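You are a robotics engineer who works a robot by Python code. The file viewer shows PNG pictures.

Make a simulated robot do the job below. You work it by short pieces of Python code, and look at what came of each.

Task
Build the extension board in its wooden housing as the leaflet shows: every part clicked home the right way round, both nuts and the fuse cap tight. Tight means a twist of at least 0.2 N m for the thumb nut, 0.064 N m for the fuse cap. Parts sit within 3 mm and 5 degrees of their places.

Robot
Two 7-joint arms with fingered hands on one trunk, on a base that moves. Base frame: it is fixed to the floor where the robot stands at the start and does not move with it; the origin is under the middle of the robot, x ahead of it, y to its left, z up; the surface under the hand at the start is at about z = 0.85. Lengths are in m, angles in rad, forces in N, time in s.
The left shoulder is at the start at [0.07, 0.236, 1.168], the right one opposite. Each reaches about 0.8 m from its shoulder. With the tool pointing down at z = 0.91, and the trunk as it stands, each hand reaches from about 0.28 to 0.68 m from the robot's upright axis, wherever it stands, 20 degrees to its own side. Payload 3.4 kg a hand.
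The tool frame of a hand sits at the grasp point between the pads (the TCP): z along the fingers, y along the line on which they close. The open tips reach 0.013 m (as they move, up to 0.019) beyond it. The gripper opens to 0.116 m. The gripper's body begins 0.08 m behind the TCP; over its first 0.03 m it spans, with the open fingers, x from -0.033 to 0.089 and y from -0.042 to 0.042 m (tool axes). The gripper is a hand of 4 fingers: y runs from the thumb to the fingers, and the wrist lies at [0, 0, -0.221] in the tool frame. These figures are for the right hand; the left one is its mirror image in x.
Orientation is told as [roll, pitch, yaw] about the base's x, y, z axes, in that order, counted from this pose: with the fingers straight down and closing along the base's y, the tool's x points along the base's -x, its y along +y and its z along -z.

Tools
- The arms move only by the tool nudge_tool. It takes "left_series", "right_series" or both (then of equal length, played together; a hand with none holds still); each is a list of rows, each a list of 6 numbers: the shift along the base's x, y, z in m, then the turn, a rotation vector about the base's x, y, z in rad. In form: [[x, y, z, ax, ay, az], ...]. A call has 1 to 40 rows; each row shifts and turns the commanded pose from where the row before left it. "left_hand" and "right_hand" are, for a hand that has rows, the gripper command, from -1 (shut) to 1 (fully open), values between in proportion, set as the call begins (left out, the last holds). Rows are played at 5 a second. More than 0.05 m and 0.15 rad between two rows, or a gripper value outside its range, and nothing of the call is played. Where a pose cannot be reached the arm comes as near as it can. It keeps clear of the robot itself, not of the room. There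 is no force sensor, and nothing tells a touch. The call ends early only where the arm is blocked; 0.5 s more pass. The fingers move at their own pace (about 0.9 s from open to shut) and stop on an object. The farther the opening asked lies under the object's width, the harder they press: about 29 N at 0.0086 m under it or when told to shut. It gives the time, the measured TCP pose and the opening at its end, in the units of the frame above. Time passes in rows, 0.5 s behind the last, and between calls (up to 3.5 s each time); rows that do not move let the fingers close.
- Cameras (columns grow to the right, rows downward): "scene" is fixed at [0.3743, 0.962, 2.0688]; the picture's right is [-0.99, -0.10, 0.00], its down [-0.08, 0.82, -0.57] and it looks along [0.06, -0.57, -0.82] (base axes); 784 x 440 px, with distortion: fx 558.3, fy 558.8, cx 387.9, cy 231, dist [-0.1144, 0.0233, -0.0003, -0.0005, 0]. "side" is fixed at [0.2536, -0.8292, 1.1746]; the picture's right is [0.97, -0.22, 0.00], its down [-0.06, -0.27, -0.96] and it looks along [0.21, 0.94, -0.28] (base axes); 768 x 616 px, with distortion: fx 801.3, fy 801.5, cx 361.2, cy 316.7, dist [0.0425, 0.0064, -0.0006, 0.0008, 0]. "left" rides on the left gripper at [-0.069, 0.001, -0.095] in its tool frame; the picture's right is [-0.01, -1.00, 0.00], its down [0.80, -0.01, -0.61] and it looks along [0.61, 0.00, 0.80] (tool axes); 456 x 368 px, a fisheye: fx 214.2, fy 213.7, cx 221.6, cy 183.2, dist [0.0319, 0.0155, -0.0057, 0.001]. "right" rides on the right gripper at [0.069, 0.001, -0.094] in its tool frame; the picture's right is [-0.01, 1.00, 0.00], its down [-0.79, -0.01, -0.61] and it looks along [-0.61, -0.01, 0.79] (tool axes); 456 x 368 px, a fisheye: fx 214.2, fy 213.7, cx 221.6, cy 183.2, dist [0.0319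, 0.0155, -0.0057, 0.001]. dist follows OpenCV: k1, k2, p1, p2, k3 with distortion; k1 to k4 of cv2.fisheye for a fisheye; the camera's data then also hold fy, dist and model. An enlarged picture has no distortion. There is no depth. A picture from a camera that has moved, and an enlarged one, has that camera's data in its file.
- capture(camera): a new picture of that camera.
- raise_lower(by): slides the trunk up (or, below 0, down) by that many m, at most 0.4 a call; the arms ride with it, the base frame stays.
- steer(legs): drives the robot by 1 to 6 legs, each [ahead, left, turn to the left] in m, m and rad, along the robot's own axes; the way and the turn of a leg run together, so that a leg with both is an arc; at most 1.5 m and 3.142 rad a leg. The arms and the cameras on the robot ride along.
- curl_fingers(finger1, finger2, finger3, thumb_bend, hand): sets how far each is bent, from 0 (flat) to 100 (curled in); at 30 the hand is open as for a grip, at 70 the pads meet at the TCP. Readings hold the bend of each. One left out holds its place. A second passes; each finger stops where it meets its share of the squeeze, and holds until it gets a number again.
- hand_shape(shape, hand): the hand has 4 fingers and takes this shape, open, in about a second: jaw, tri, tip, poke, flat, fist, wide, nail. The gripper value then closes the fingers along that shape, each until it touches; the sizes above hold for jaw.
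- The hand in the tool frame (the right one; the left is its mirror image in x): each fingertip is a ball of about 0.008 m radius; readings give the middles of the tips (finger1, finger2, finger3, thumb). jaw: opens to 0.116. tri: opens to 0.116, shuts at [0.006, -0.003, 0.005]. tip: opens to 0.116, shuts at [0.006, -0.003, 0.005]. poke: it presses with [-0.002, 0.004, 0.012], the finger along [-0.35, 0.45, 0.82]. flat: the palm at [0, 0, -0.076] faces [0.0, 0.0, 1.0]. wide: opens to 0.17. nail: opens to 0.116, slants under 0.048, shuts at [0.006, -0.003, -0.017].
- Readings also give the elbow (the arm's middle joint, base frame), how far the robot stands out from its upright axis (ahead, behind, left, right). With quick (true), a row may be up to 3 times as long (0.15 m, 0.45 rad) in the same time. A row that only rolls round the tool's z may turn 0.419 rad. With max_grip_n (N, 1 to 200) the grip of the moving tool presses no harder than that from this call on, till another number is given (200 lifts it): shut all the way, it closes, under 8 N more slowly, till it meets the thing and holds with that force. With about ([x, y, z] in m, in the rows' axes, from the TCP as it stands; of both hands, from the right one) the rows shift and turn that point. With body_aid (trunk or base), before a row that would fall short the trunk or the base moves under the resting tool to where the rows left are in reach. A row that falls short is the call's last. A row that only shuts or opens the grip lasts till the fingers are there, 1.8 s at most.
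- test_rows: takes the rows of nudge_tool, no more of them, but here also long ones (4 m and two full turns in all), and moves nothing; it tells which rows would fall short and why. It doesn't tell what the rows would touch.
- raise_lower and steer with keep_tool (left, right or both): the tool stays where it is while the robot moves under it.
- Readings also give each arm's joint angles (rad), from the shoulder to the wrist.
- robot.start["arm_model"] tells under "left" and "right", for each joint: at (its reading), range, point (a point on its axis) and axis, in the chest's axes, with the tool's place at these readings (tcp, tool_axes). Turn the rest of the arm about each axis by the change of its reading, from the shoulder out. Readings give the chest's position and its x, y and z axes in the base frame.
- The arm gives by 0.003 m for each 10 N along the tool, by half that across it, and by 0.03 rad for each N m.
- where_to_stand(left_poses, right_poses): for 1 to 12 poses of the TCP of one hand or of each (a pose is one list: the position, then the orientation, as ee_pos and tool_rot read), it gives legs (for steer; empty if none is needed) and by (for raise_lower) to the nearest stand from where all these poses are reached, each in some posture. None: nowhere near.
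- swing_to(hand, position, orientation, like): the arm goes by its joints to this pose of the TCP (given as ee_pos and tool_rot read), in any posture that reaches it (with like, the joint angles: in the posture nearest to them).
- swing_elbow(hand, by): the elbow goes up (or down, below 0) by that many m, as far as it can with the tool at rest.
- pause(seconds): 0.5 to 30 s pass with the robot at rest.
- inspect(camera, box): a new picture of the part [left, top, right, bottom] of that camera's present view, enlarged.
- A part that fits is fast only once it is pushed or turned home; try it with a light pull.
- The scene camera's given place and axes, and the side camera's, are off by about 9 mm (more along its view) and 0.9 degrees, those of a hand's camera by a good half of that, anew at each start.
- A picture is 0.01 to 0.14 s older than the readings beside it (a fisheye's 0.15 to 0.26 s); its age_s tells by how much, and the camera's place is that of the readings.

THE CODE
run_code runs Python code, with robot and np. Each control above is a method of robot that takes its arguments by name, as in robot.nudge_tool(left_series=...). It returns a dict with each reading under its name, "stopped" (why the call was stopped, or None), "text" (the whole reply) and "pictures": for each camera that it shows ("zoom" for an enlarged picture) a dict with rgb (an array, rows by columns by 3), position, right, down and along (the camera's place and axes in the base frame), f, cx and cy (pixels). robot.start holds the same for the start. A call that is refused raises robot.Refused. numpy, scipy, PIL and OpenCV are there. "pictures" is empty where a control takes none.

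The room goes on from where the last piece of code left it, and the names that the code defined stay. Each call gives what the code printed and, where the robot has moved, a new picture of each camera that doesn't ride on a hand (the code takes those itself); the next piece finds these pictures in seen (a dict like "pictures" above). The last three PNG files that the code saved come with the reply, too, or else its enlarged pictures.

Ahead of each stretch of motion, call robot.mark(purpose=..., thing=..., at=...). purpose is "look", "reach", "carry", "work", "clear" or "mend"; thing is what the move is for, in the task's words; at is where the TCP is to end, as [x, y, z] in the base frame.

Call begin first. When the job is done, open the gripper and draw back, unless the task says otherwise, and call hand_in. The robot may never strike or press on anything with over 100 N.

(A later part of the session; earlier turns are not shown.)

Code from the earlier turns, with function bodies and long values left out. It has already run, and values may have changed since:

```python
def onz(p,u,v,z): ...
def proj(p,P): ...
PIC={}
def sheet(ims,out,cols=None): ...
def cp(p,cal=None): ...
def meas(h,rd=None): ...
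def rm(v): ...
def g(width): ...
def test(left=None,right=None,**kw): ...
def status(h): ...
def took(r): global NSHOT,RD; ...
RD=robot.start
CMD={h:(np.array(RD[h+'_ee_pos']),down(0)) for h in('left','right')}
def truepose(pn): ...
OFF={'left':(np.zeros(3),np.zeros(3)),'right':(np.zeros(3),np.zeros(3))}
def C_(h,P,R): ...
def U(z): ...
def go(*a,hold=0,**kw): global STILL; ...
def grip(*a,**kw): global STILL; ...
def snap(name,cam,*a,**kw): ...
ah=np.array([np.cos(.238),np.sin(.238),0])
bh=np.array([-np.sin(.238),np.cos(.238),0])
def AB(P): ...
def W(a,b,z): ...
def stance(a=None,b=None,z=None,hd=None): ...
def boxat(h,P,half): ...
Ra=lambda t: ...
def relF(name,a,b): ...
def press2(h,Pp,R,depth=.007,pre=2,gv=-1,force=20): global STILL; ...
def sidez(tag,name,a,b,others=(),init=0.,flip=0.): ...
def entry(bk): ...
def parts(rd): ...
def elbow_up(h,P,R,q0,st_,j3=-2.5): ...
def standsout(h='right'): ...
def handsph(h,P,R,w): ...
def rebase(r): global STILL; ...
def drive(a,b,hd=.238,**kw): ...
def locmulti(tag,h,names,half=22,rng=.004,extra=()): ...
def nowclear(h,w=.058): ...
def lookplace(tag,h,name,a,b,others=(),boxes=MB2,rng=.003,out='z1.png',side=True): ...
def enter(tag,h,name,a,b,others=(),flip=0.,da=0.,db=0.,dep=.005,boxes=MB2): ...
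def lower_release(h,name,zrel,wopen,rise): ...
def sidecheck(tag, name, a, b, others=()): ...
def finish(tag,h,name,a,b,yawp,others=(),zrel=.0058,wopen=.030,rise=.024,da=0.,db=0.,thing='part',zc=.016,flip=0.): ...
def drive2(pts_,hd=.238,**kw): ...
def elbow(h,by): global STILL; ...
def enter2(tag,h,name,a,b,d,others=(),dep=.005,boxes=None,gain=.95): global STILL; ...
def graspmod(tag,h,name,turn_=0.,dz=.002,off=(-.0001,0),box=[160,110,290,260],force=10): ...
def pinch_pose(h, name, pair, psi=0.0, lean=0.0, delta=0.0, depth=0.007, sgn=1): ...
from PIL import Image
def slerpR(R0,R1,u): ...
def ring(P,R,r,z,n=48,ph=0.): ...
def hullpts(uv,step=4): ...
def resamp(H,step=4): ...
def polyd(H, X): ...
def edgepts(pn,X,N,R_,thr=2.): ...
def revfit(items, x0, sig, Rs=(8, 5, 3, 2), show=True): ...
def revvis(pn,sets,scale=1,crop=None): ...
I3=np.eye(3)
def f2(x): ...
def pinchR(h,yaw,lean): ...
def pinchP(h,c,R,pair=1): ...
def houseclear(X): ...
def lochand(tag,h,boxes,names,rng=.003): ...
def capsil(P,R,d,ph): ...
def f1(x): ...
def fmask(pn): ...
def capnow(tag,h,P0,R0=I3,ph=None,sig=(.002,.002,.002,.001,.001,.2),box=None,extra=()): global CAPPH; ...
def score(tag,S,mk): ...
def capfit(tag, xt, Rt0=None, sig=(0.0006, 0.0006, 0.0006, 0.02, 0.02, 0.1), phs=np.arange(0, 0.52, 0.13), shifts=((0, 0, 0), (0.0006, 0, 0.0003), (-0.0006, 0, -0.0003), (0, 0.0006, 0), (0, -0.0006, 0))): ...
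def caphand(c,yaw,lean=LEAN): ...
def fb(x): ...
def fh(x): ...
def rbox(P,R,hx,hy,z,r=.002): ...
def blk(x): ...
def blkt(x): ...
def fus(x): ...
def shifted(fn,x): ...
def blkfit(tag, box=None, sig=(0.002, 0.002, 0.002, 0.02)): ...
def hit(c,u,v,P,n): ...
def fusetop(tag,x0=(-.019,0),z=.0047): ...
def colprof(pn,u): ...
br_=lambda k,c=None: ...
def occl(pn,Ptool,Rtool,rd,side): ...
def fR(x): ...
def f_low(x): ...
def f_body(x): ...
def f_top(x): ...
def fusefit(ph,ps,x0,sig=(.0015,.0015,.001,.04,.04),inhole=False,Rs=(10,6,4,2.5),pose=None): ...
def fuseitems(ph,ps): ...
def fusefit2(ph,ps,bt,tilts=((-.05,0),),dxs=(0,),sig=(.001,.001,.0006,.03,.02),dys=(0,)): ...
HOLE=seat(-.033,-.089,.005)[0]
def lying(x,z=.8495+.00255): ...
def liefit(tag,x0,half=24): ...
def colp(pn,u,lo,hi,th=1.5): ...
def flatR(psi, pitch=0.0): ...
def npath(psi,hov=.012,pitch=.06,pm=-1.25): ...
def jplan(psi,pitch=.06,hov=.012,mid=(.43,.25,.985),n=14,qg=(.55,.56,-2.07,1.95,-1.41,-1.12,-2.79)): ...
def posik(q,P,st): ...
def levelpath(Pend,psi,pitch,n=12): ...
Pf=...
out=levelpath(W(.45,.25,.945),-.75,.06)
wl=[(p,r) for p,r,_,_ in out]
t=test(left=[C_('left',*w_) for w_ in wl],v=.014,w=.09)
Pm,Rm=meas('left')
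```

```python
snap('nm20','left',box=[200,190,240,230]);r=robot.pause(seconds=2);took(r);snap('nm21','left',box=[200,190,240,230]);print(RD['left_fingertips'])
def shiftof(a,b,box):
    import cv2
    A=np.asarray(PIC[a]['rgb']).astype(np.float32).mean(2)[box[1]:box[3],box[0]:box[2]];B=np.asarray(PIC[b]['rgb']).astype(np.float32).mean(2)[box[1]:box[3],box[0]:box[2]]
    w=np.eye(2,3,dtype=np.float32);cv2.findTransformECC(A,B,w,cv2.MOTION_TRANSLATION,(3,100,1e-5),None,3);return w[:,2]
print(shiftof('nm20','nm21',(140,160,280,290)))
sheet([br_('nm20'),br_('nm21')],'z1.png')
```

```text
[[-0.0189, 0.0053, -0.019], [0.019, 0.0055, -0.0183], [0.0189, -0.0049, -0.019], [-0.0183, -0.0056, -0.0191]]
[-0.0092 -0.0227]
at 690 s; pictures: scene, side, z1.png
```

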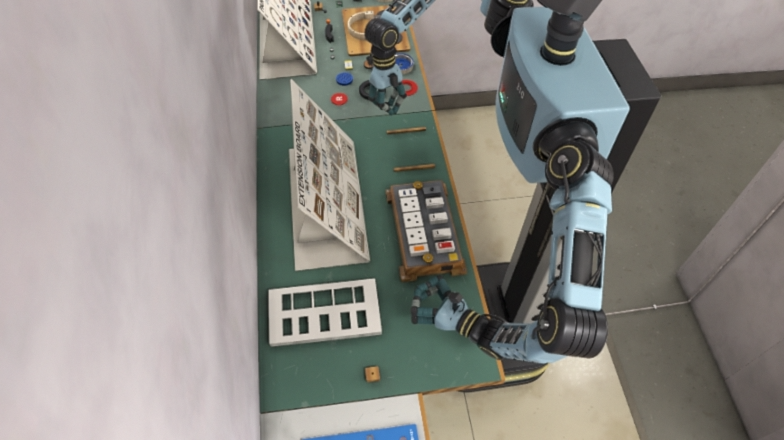

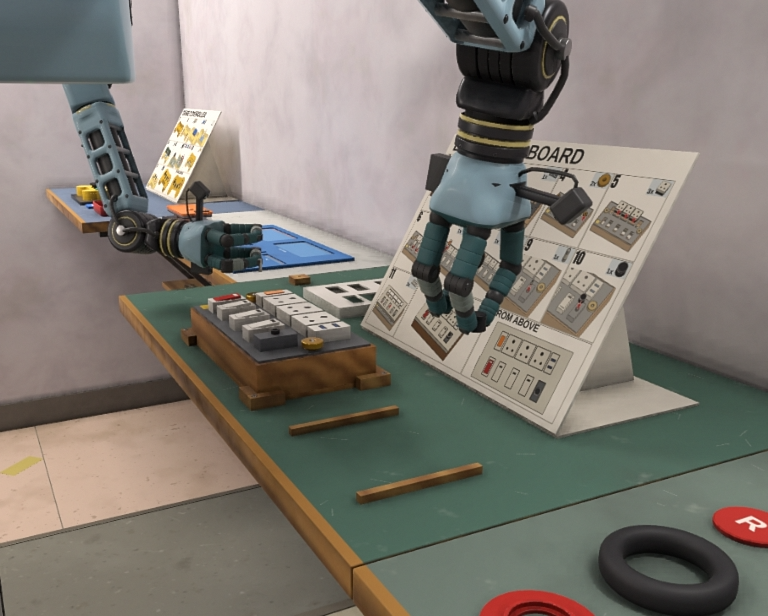

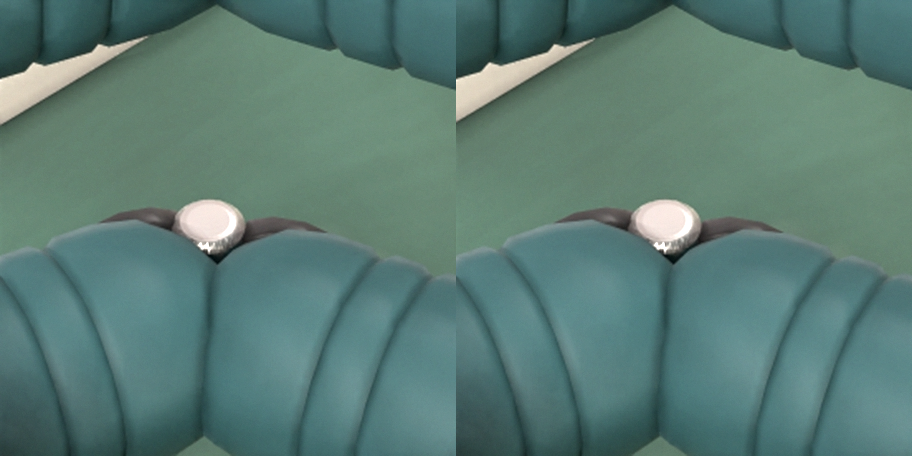

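```python
snap('nm22','left');Image.fromarray(PIC['nm22']['rgb']).resize((912,736)).save('z2.png')
ns=lochand('nm23','left',[[260,20,420,170],[40,60,200,200]],['f5','lamp','redsw','sock3','sw2','cover'],rng=.004)
def f_end(x): R=fR(x);return np.r_[ring(x[:3],R,.0020,.020,32),ring(x[:3],R,.00252,.0194,32),ring(x[:3],R,.00252,.0154,32)]
def fusefit3(ph,ps,bt,ax,sig=(.001,.001,.001,.03,.03),low=True):
    Pt,Rt=truepose(ph);a0=Rt@np.array(ax);c=[]
    it=[(ph,f_end,lambda X,N:N[:,1]<.05,1.),(ps,f_body,lambda X,N:(np.abs(N[:,0])>.95)&((N[:,0]>0)|(X[:,1]>X[:,1].mean()+8))&(X[:,1]>X[:,1].mean()-5),1.)]
    if low: it+=[(ps,f_low,lambda X,N:(N[:,1]>-.3),1.)]
    for d in ((0,0,0),(0,.0006,0),(0,-.0006,0),(.0006,0,0),(-.0006,0,0),(0,0,.0006),(0,0,-.0006)):
        x=revfit(it,np.r_[Pt+Rt@(np.array(bt)+d),a0[:2]],sig,Rs=(12,6,4,2.5),show=False);c.append((np.mean([score(i[0],i[1](x),i[2]) for i in it]),x))
    sc,x=max(c,key=lambda t:t[0]);ax=fR(x)[:,2]
    print(' fuse bottom in tool',np.round(Rt.T@(x[:3]-Pt)*1000,2),'top',np.round(Rt.T@(x[:3]+ax*.02-Pt)*1000,2),'tilt a,b',np.round(AB([x[3],x[4],0])[:2]*1000),'score',np.round([score(i[0],i[1](x),i[2]) for i in it],2))
    return x
snap('nm24','left',box=[195,185,245,235]);snap('nm25','side',Pm+Rm@np.array([.022,0,-.01]),14)
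xF=fusefit3('nm24','nm25',[.0326,.0005,-.0112],[-1,0,.05])
def fshow(ph,ps,x,crop=(290,190,480,450)):
    sheet([np.clip(revvis(ph,[f_end(x)],3,crop=(140,130,320,330))*1.3,0,255).astype(np.uint8),revvis(ps,[f_low(x),f_body(x),f_top(x)],3,crop=crop)],'z1.png')
fshow('nm24','nm25',xF)
```

```text
fit [0.62 0.19 0.18 0.18]
 true left [0.3789 0.3513 0.9428] [-0.0703 -1.4936 -0.4637] true-cmd [-1.08 -0.66  2.8 ] [-9.1 19.5 -9.1]
 fuse bottom in tool [ 33.16   1.69 -10.1 ] top [13.19  0.58 -9.73] tilt a,b [  34. -103.] score [0.59 0.83 0.59]
at 690 s; pictures: z2.png, z1.png
```

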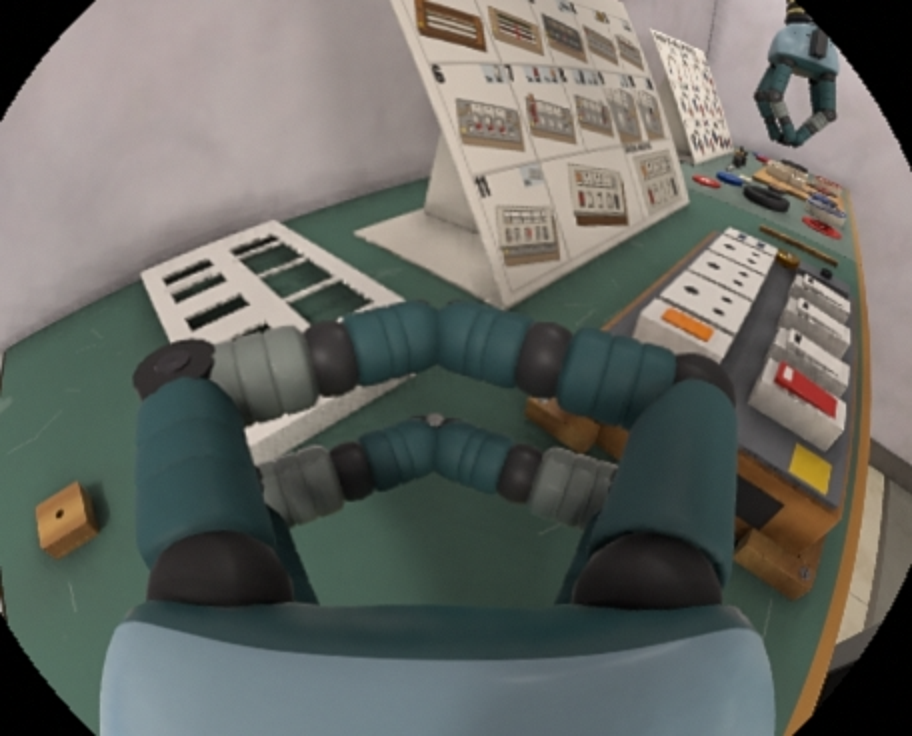

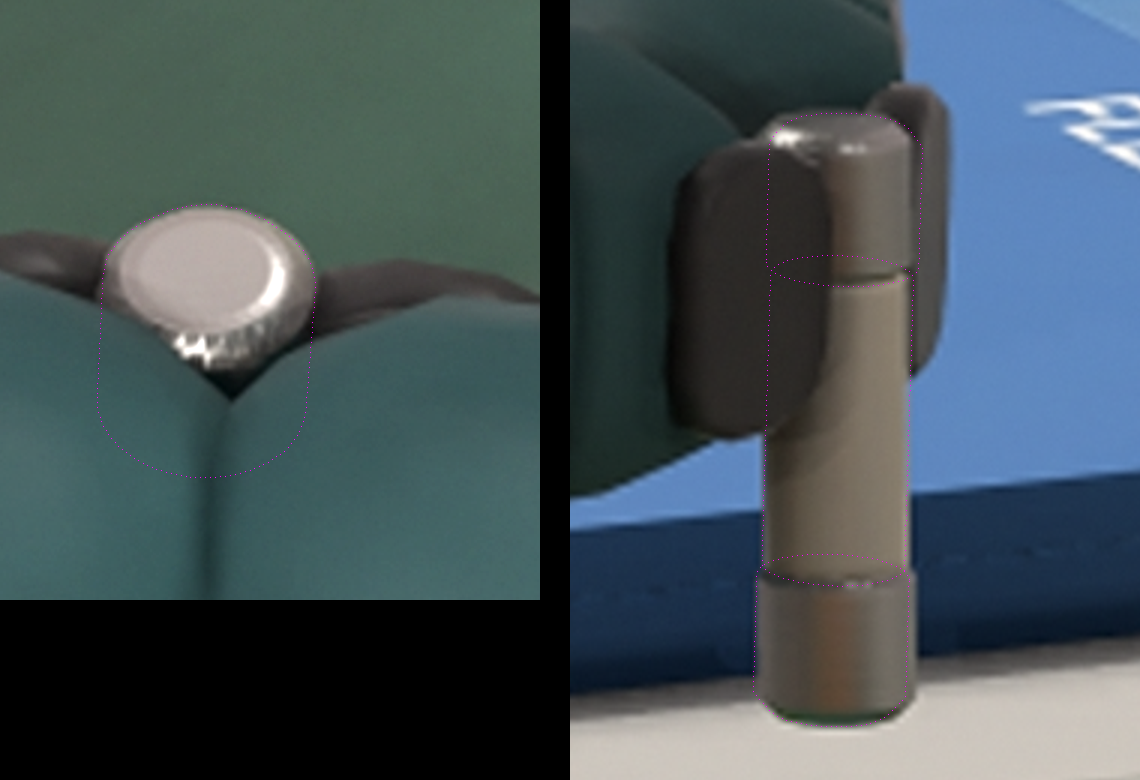

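```python
FBn=np.array([.0329,.0006,-.0097]);Rf=flatR(-.85,.065);Pf=HOLE+U(.013)-Rf@FBn
Rn=rm(OFF['left'][1])@CMD['left'][1]
w2=[(W(.44,.215,.982),Rn),(W(.385,.04,.985),Rf),(Pf+U(.012)+bh*.015,Rf),(Pf,Rf)]
t=test(left=[C_('left',*w_) for w_ in w2+[(Pf-U(.02),Rf)]],v=.018);assert 'every row is in reach' in t
robot.mark(purpose="carry",thing="fuse",at=[float(v) for v in Pf-U(.018)])
go(left=[C_('left',*w_) for w_ in w2],v=.018,w=.08,hold=3,blend=.02)
snap('ni1','left',box=[195,185,245,235]);snap('ni2','side',HOLE+U(.012),16);snap('ni3','right',box=boxat('right',HOLE+U(.01),26));snap('ni4','left')
sheet([br_('ni1'),br_('ni3')],'z1.png');Image.fromarray(br_('ni2')).save('z2.png');Image.fromarray(PIC['ni4']['rgb']).resize((912,736)).save('z3.png');print(RD['left_fingertips'])
```

```text
23 rows: every row is in reach
left fingertips at the last pose, as now bent (base frame): [[0.348, 0.033, 0.964], [0.348, 0.035, 0.926], [0.341, 0.027, 0.926], [0.343, 0.025, 0.964]]
  left t=696.0 [0.3595 0.0182 0.964 ] [ 0.137 -1.504 -0.748] w 0.0001 meas-cmd [-1.8 -1.8  4.1] [-0.9 15.3 -8.3]
    q [ 0.43  0.5  -1.92  1.84 -1.47 -0.96 -2.8 ] elb [0.1691, 0.4285, 1.1022]
[[-0.0189, 0.0053, -0.019], [0.019, 0.0055, -0.0183], [0.0193, -0.0037, -0.0188], [-0.0183, -0.0056, -0.0191]]
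at 696 s; pictures: scene, side, z1.png, z2.png, z3.png
```

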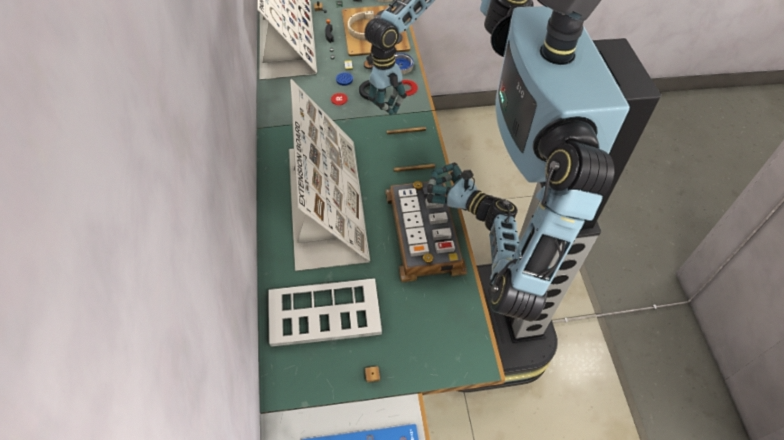

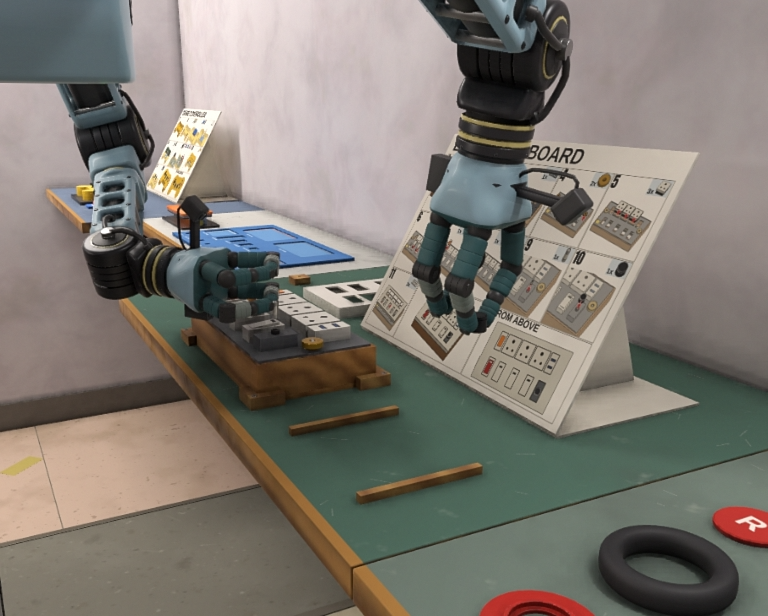

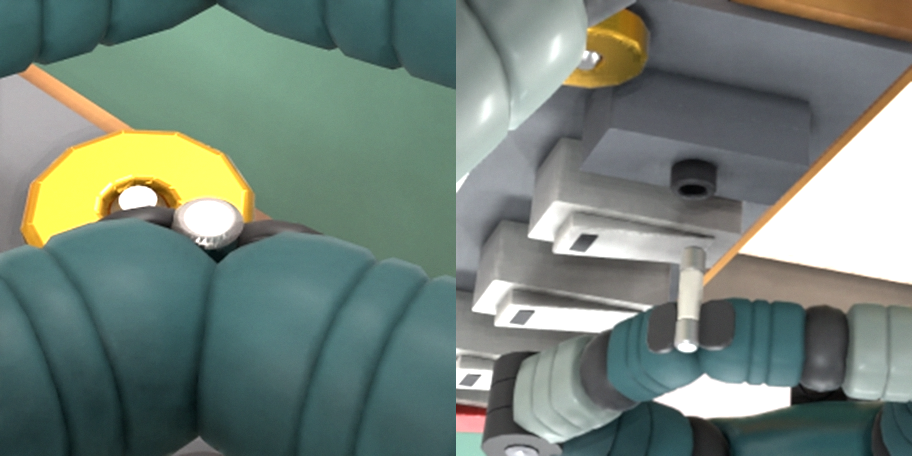

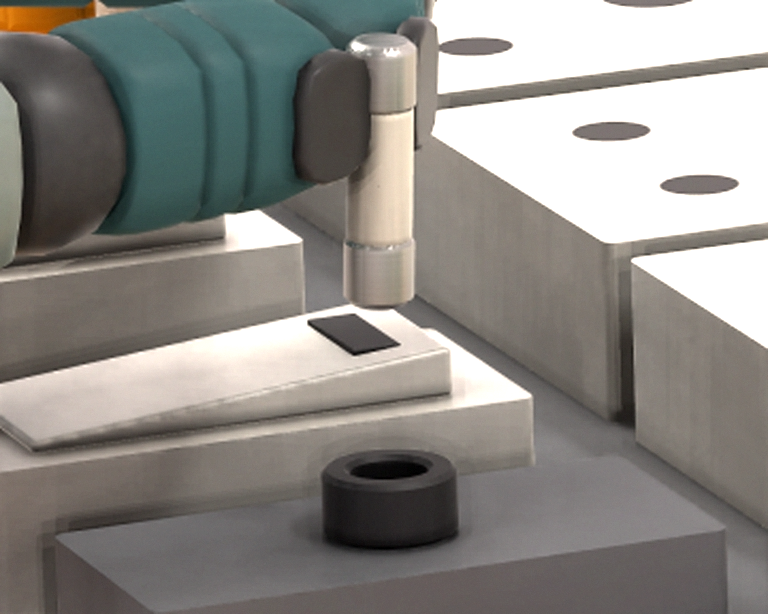

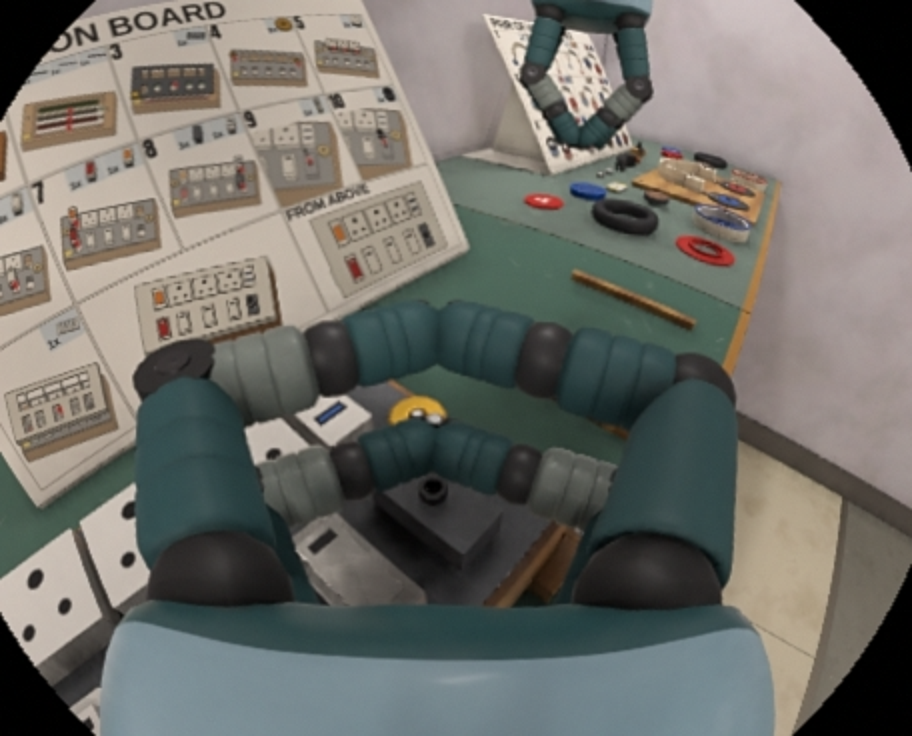

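```python
def boss(P): return np.r_[ring(P,I3,.00505,-.005),ring(P,I3,.00505,-.0005),ring(P,I3,.0046,0)]
def bore(P): return ring(P,I3,.0029,-.0003)
def camoff(pn,x0=(0,0),Rs=(20,12,6,3,2),thr=.8,useb=True):
    c=cp(PIC[pn]);B=np.c_[c['right'],c['down']];best=None
    it=[(pn,lambda x:boss(HOLE+B@x),None,thr)]
    x=revfit(it,x0,[.004,.004],Rs=Rs,show=False);print('  ',pn,'boss offset',np.round(x*1000,2),'score %.2f'%score(pn,boss(HOLE+B@x),lambda X,N:N[:,0]>-2));return B@x
def pixoff(pn,u,v,P=None):
    c=cp(PIC[pn]);P=HOLE if P is None else P;z=(P-np.array(c['position']))@np.array(c['along']);return (np.array([u,v])-proj(c,P)[0])*z/c['f']
snap('ni5','left',box=[190,195,245,260])
dS=camoff('ni2',pixoff('ni2',389,466),Rs=(6,3,2));dR=camoff('ni3',pixoff('ni3',238,185),Rs=(5,3,2),thr=.5)
sheet([revvis('ni3',[boss(HOLE+dR),bore(HOLE+dR)],4,crop=(180,140,300,360)),np.clip(np.asarray(PIC['ni5']['rgb'])*2.5,0,255).astype(np.uint8)],'z1.png')
def fuserel(ps,pr,dS,dR,x0,sig=(.002,.002,.002,.04,.04),inhole=0.):
    lowS=(lambda X,N:N[:,1]>-.3) if not inhole else (lambda X,N:(np.abs(N[:,0])>.95)&(X[:,1]<X[:,1].max()-inhole*14000-22))
    it=[(ps,lambda x:f_low(x)+dS,lowS,1.),(ps,lambda x:f_body(x)+dS,lambda X,N:(np.abs(N[:,0])>.95)&((N[:,0]>0)|(X[:,1]>X[:,1].mean()+12)),1.),(ps,lambda x:f_top(x)+dS,lambda X,N:(N[:,0]>.95)|((N[:,1]<-.5)&(N[:,0]>-.3)),1.),
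        (pr,lambda x:f_body(x)+dR,lambda X,N:np.abs(N[:,0])>.95,1.),(pr,lambda x:f_top(x)+dR,lambda X,N:N[:,1]>.1,1.)]
    if not inhole: it+=[(pr,lambda x:f_low(x)+dR,lambda X,N:N[:,1]<.2,1.)]
    x=revfit(it,x0,sig,Rs=(6,4,3,2));print(' fuse bottom from hole a,b,z',np.round(AB(x[:3]-HOLE)*1000,2),'tilt a,b',np.round(AB([x[3],x[4],0])[:2]*1000));return x
def tri2(obs):
    A=np.zeros((3,3));b=np.zeros(3)
    for pn,u,v,d in obs:
        c=cp(PIC[pn]);o=np.array(c['position'])-d;r=onz(c,u,v,.9)-np.array(c['position']);r/=np.linalg.norm(r);M=I3-np.outer(r,r);A+=M;b+=M@o
    return np.linalg.solve(A,b)
Bt=tri2([('ni2',378,299,dS),('ni3',239,252,dR)]);Tp=tri2([('ni2',382,43,dS),('ni3',230,345,dR)]);print(AB(Bt-HOLE)*1000,AB(Tp-Bt)*1000)
xI=fuserel('ni2','ni3',dS,dR,np.r_[Bt,((Tp-Bt)/.02)[:2]])
def rshow(ps,pr,x,out='z2.png'):
    sheet([revvis(pr,[S+dR for S in(f_low(x),f_body(x),f_top(x),boss(HOLE))],4,crop=(180,140,300,360)),revvis(ps,[S+dS for S in(f_low(x),f_body(x),f_top(x),boss(HOLE))],2,crop=(280,10,500,570))],out)
rshow('ni2','ni3',xI)
```

```text
ni2 boss offset [ 0.06 -0.01] score 0.58
   ni3 boss offset [0.06 0.49] score 0.48
[-0.8 -1.  13.4] [ 1.  -0.2 19.1]
  revfit [('ni2', 62, 0.51), ('ni2', 63, 0.24), ('ni2', 39, 0.34), ('ni3', 34, 0.27), ('ni3', 10, 0.73), ('ni3', 24, 0.57)] +- [0.01 0.06 0.01 1.13 5.35]
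 fuse bottom from hole a,b,z [-0.5 -0.6 12.8] tilt a,b [ 35. -39.]
at 696 s; pictures: z1.png, z2.png
```

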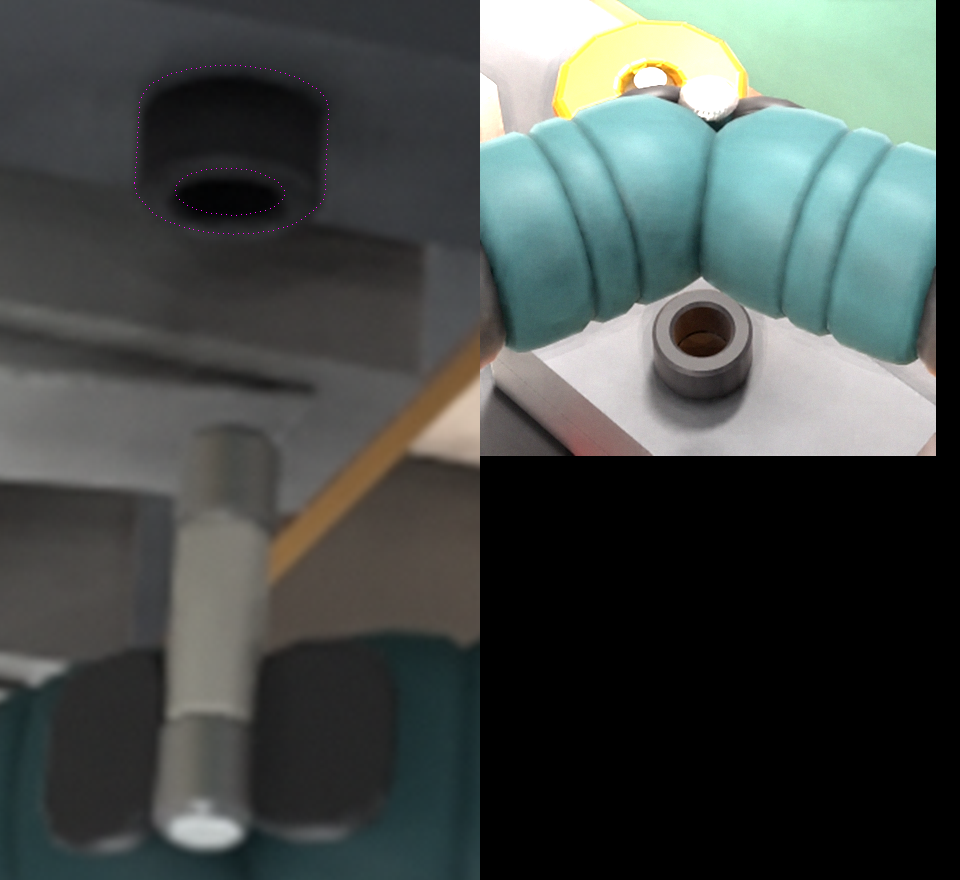

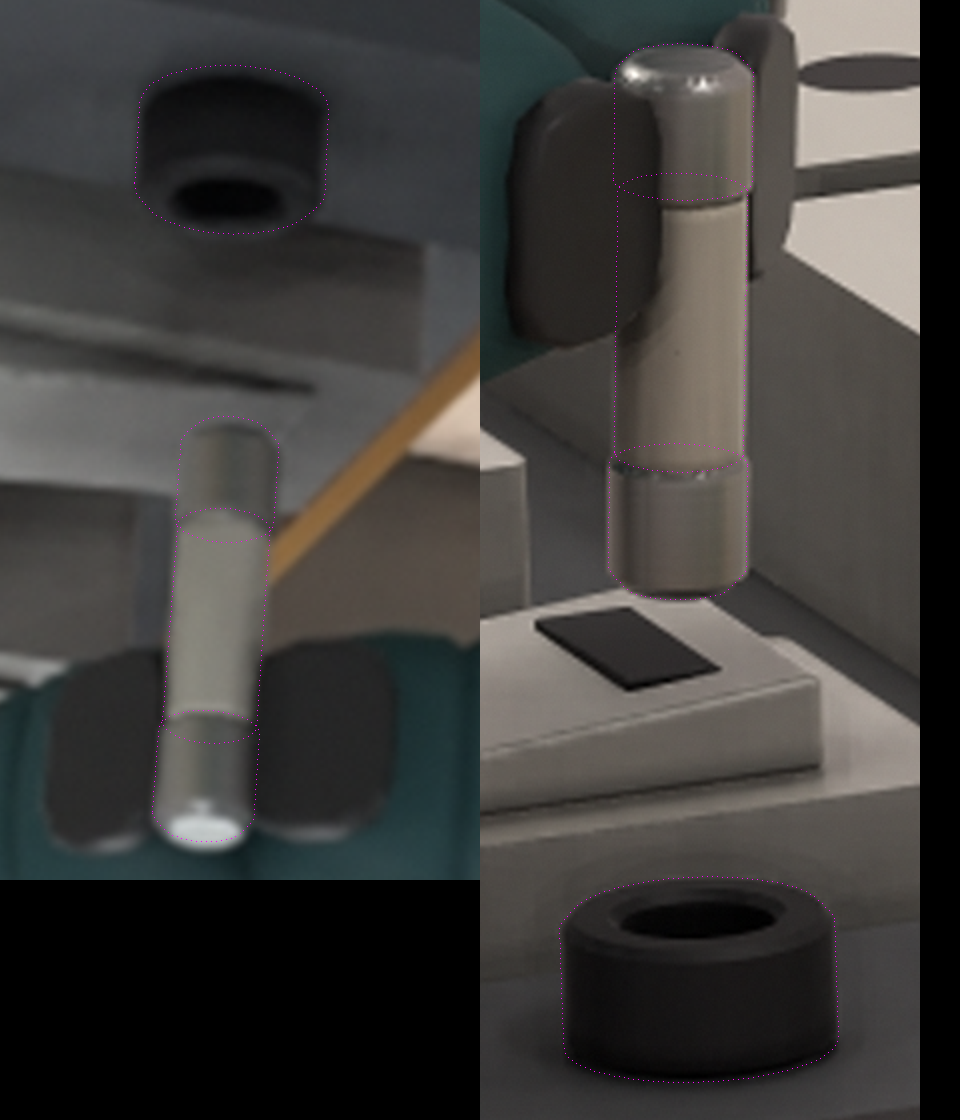

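```python
dv=HOLE+U(.0013)-xI[:3]
go(left=[(CMD['left'][0]+dv,None)],v=.004,hold=4)
def lookin(tag,x0,inhole=0.):
    global dS,dR
    snap(tag+'s','side',HOLE+U(.012),16);snap(tag+'r','right',box=PIC['ni3']['box'] if 'box' in PIC['ni3'] else BXR);snap(tag+'l','left',box=[195,185,245,235])
    x=fuserel(tag+'s',tag+'r',dS,dR,x0,sig=(.001,.001,.001,.015,.015),inhole=inhole);rshow(tag+'s',tag+'r',x,'z1.png');print(RD['left_fingertips']);return x
BXR=boxat('right',HOLE+U(.01),26);snap('ni6','right',box=BXR)
cR=cp(PIC['ni3']);dR=dR+np.array(cR['down'])*.00035-np.array(cR['right'])*.00008
xI2=lookin('ni7',np.r_[xI[:3]+dv,xI[3:]])
```

```text
left t=697.8 [0.3606 0.0206 0.9538] [ 0.135 -1.504 -0.748] w 0.0001 meas-cmd [-1.1 -0.1  5.4] [ -1.   15.4 -10.3]
    q [ 0.42  0.49 -1.92  1.8  -1.49 -0.96 -2.76] elb [0.1672, 0.4255, 1.0991]
  revfit [('ni7s', 59, 0.72), ('ni7s', 57, 0.17), ('ni7s', 35, 0.28), ('ni7r', 33, 0.32), ('ni7r', 10, 0.18), ('ni7r', 23, 0.35)] +- [0.01 0.06 0.02 1.09 5.82]
 fuse bottom from hole a,b,z [0.3 0.3 1.6] tilt a,b [ 34. -16.]
[[-0.0189, 0.0053, -0.019], [0.019, 0.0055, -0.0183], [0.0193, -0.0037, -0.0188], [-0.0183, -0.0056, -0.0191]]
at 698 s; pictures: scene, side, z1.png
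```

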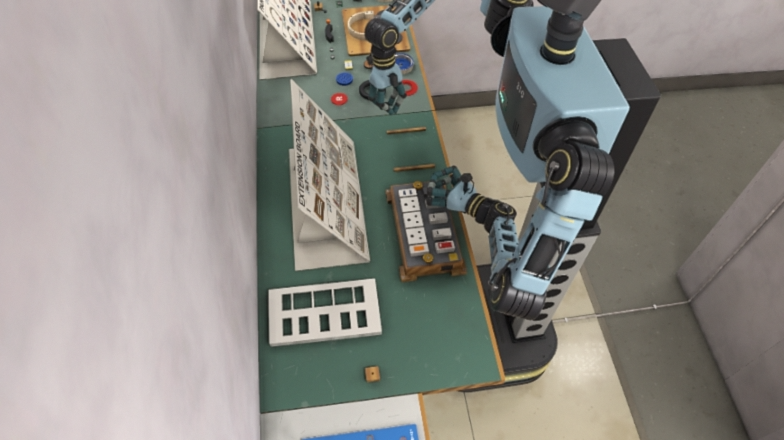

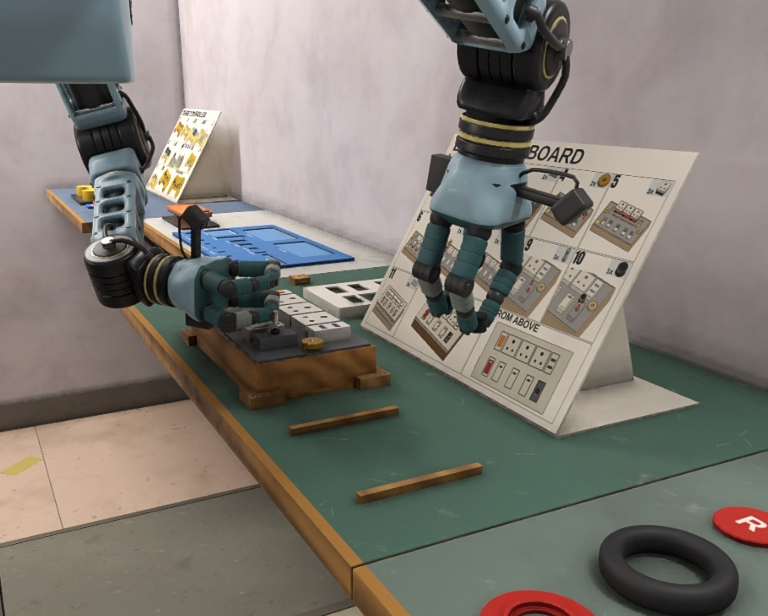

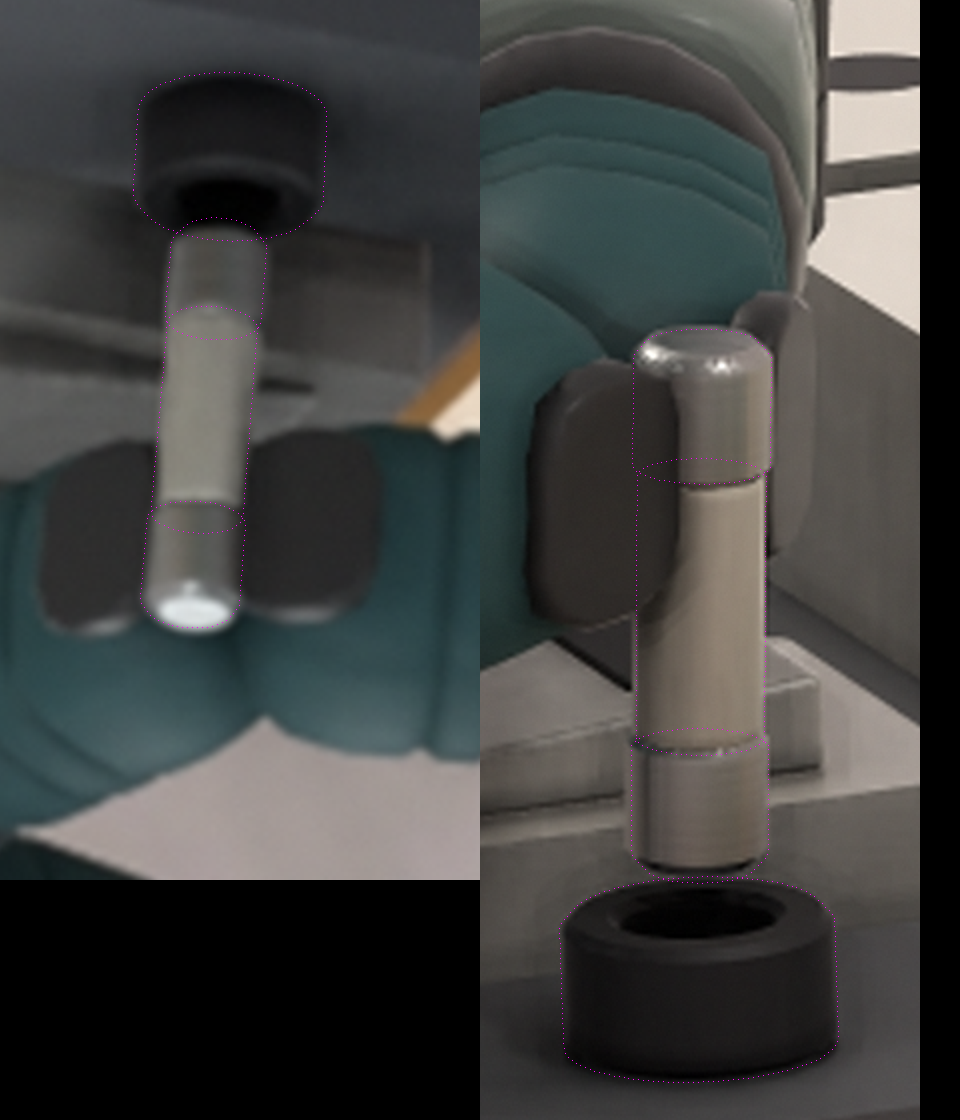

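```python
sh=-ah*.0003-bh*.00045
rows=[[*sh,0,0,0],[0.]*6]+[[0,0,-.0011,0,0,0]]*3+[[0.]*6]*2
r=robot.nudge_tool(left_series=[[float(v) for v in x_] for x_ in rows]);took(r);CMD['left']=(CMD['left'][0]+sh-U(.0033),CMD['left'][1]);STILL=True;status('left')
xI3=lookin('ni8',np.r_[xI2[:3]+sh-U(.0033),xI2[3:]],inhole=.0015)
```

```text
left t=699.3 [0.3606 0.0182 0.9493] [ 0.14  -1.507 -0.754] w 0.0001 meas-cmd [-0.9 -2.   4.2] [ -2.8  13.  -11.3]
  revfit [('ni8s', 13, 0.04), ('ni8s', 62, 0.02), ('ni8s', 39, 0.2), ('ni8r', 32, 0.26), ('ni8r', 10, 0.74)] +- [0.02 0.11 0.02 1.57 9.52]
 fuse bottom from hole a,b,z [-0.3 -0.2 -1.7] tilt a,b [ 36. -20.]
[[-0.0189, 0.0053, -0.019], [0.019, 0.0055, -0.0183], [0.0193, -0.0037, -0.0188], [-0.0183, -0.0056, -0.0191]]
at 699 s; pictures: scene, side, z1.png
```

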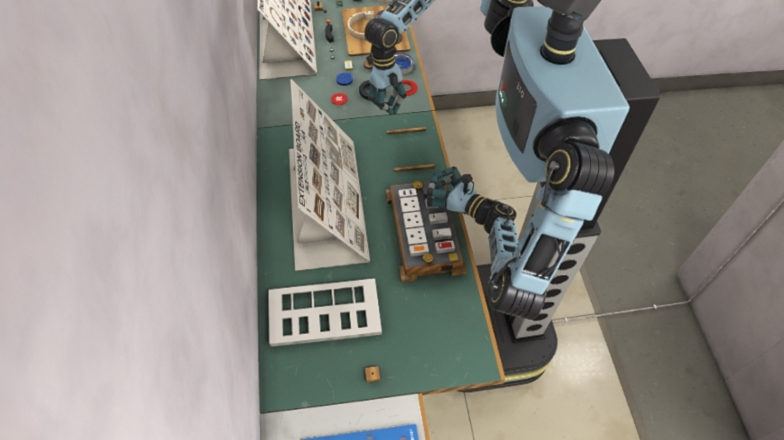

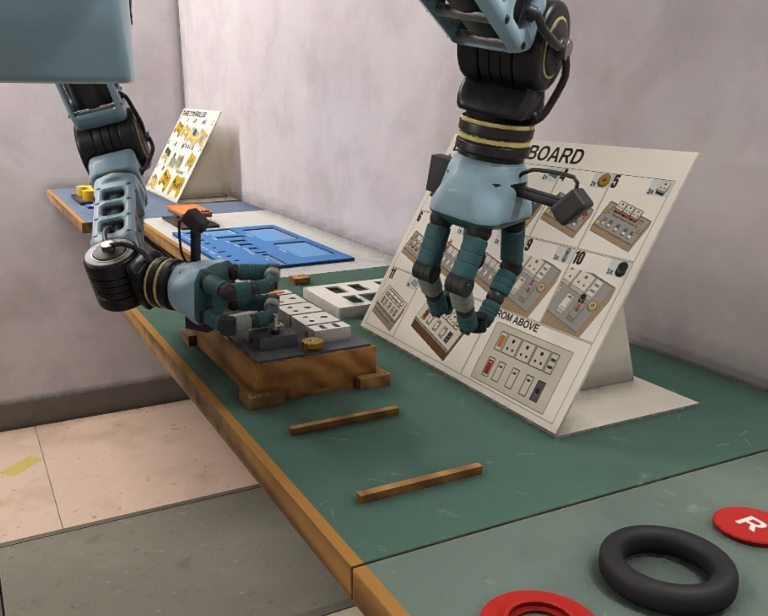

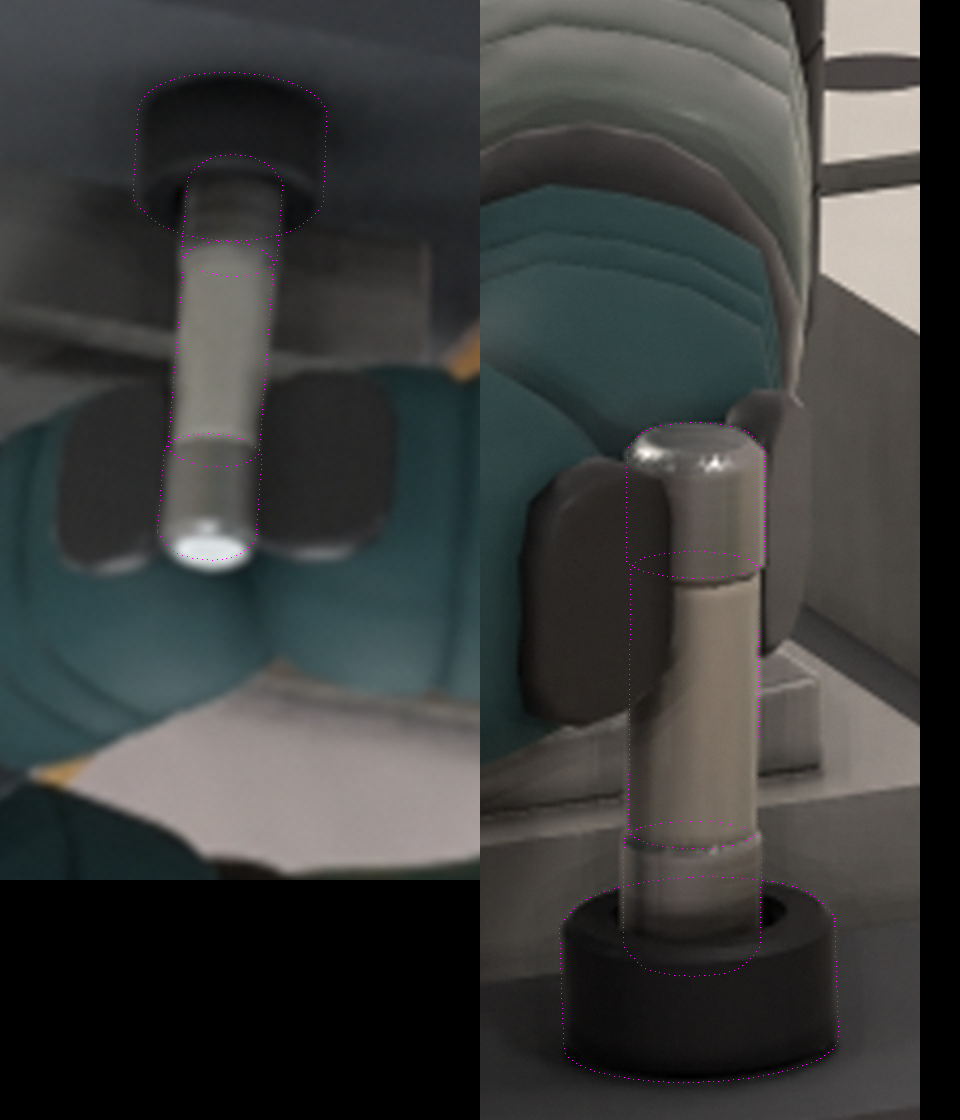

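```python
go(left=[(CMD['left'][0]-U(.004)+ah*.0002,None)],v=.0012,hold=2)
snap('ni9','side',HOLE+U(.012),16)
robot.mark(purpose="clear",thing="fuse",at=[float(v) for v in W(.42,.20,.99)])
grip('left',g(.014),rows=4);snap('ni10','side',HOLE+U(.012),16);print(RD['left_fingertips'])
sheet([br_('ni9'),br_('ni10')],'z1.png')
```

```text
left t=701.1 [0.3602 0.0189 0.9438] [ 0.125 -1.503 -0.737] w 0.0001 meas-cmd [-1.5 -1.4  2.7] [-0.8 16.6 -9.3]
    q [ 0.43  0.47 -1.94  1.76 -1.5  -0.98 -2.73] elb [0.1693, 0.418, 1.0997]
  left t=702.6 [0.3602 0.0193 0.9437] [ 0.137 -1.504 -0.751] w 0.0137 meas-cmd [-1.5 -1.   2.6] [ -0.9  15.3 -11.3]
[[-0.0187, 0.0151, -0.0165], [0.0189, 0.0149, -0.0175], [0.0185, -0.0149, -0.0171], [-0.0191, -0.0152, -0.017]]
at 703 s; pictures: scene, side, z1.png
```

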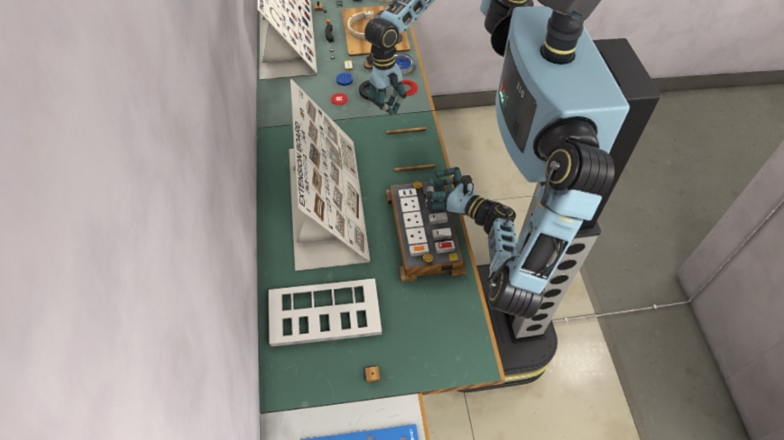

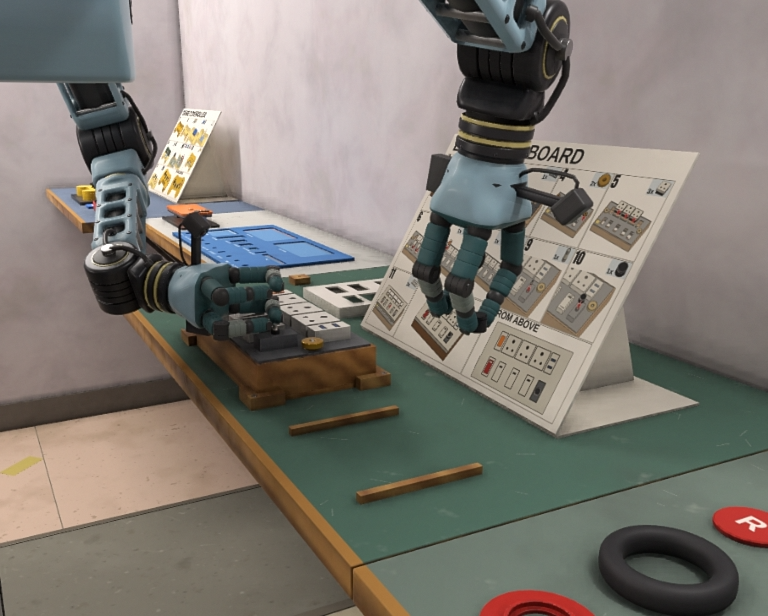

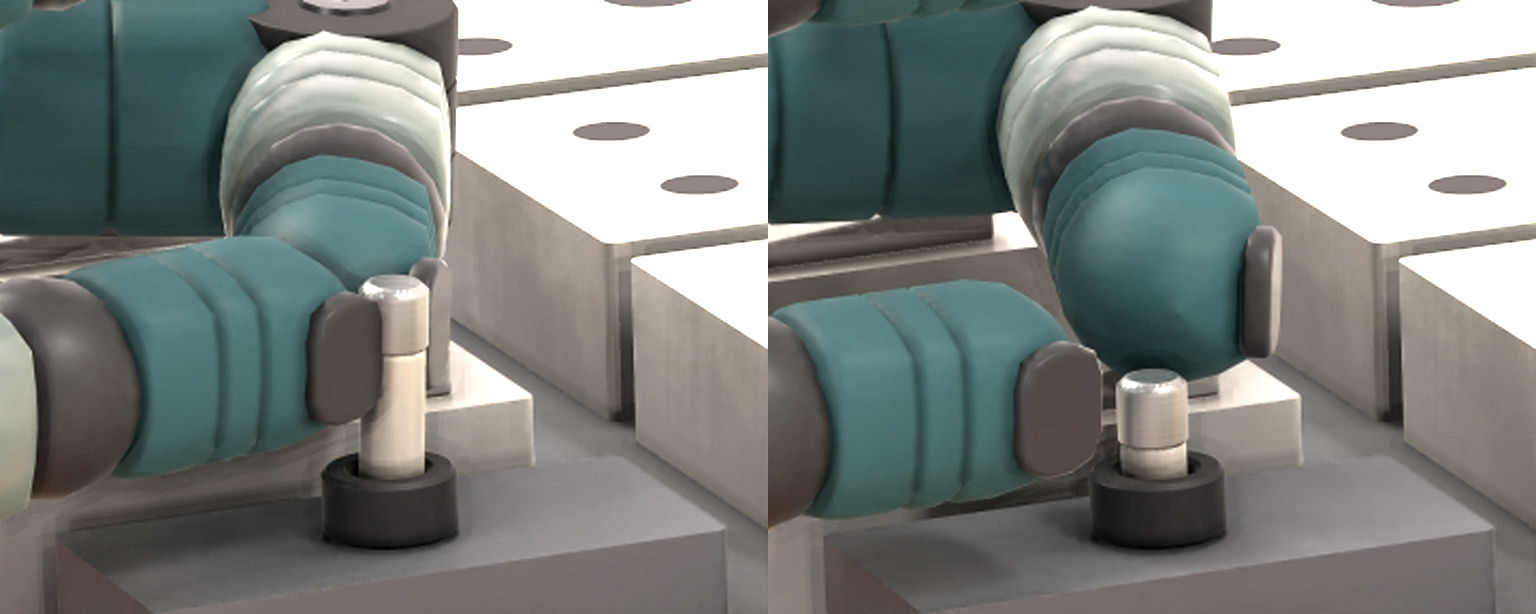

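```python
def fusez(tag):
    snap(tag,'side',HOLE+U(.012),16)
    f=lambda x:f_top(np.r_[HOLE[:2]+np.array(cp(PIC[tag])['right'])[:2]*x[1],HOLE[2]+x[0]-.02,0,0])+dS
    x=revfit([(tag,f,lambda X,N:N[:,1]<.3,1.)],[.0065,0],[.002,.0005],Rs=(25,12,5,3,2),show=False);print(' fuse top over boss mm',np.round(x*1000,2));return x,revvis(tag,[f(x),boss(HOLE+dS)],2,crop=(260,250,520,570))
xz0,i0=fusez('ni11')
Rt=rm(OFF['left'][1])@CMD['left'][1];sh=Rt@np.array([0,.0006-.0149,-.0097+.0175]);sh[2]=0
zf=HOLE[2]-.0057+.0149;zc=HOLE[2]+xz0[0]+.008;print(zf,zc)
robot.mark(purpose="work",thing="fuse",at=[float(v) for v in CMD['left'][0]+OFF['left'][0]+sh+U(zc-zf-.003)])
Pc0=CMD['left'][0];go(left=[(Pc0+U(zc-zf+.004),None),(Pc0+sh+U(zc-zf+.004),None),(Pc0+sh+U(zc-zf+.0015),None)],v=.008,hold=2,blend=.002)
snap('ni12','side',HOLE+U(.012),16);snap('ni13','right',box=BXR);sheet([i0,br_('ni12')],'z1.png');Image.fromarray(br_('ni13')).resize((912,912),Image.BICUBIC).save('z2.png')
```

```text
fuse top over boss mm [ 6.89 -0.18]
0.9267 0.9323873334728761
  left t=704.3 [0.3585 0.0028 0.9519] [ 0.141 -1.507 -0.752] w 0.0137 meas-cmd [-1.4 -1.3  3.6] [-2.8 12.9 -8.3]
    q [ 0.41  0.43 -1.93  1.76 -1.47 -0.98 -2.78] elb [0.1696, 0.4074, 1.0949]
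at 704 s; pictures: scene, side, z1.png, z2.png
```

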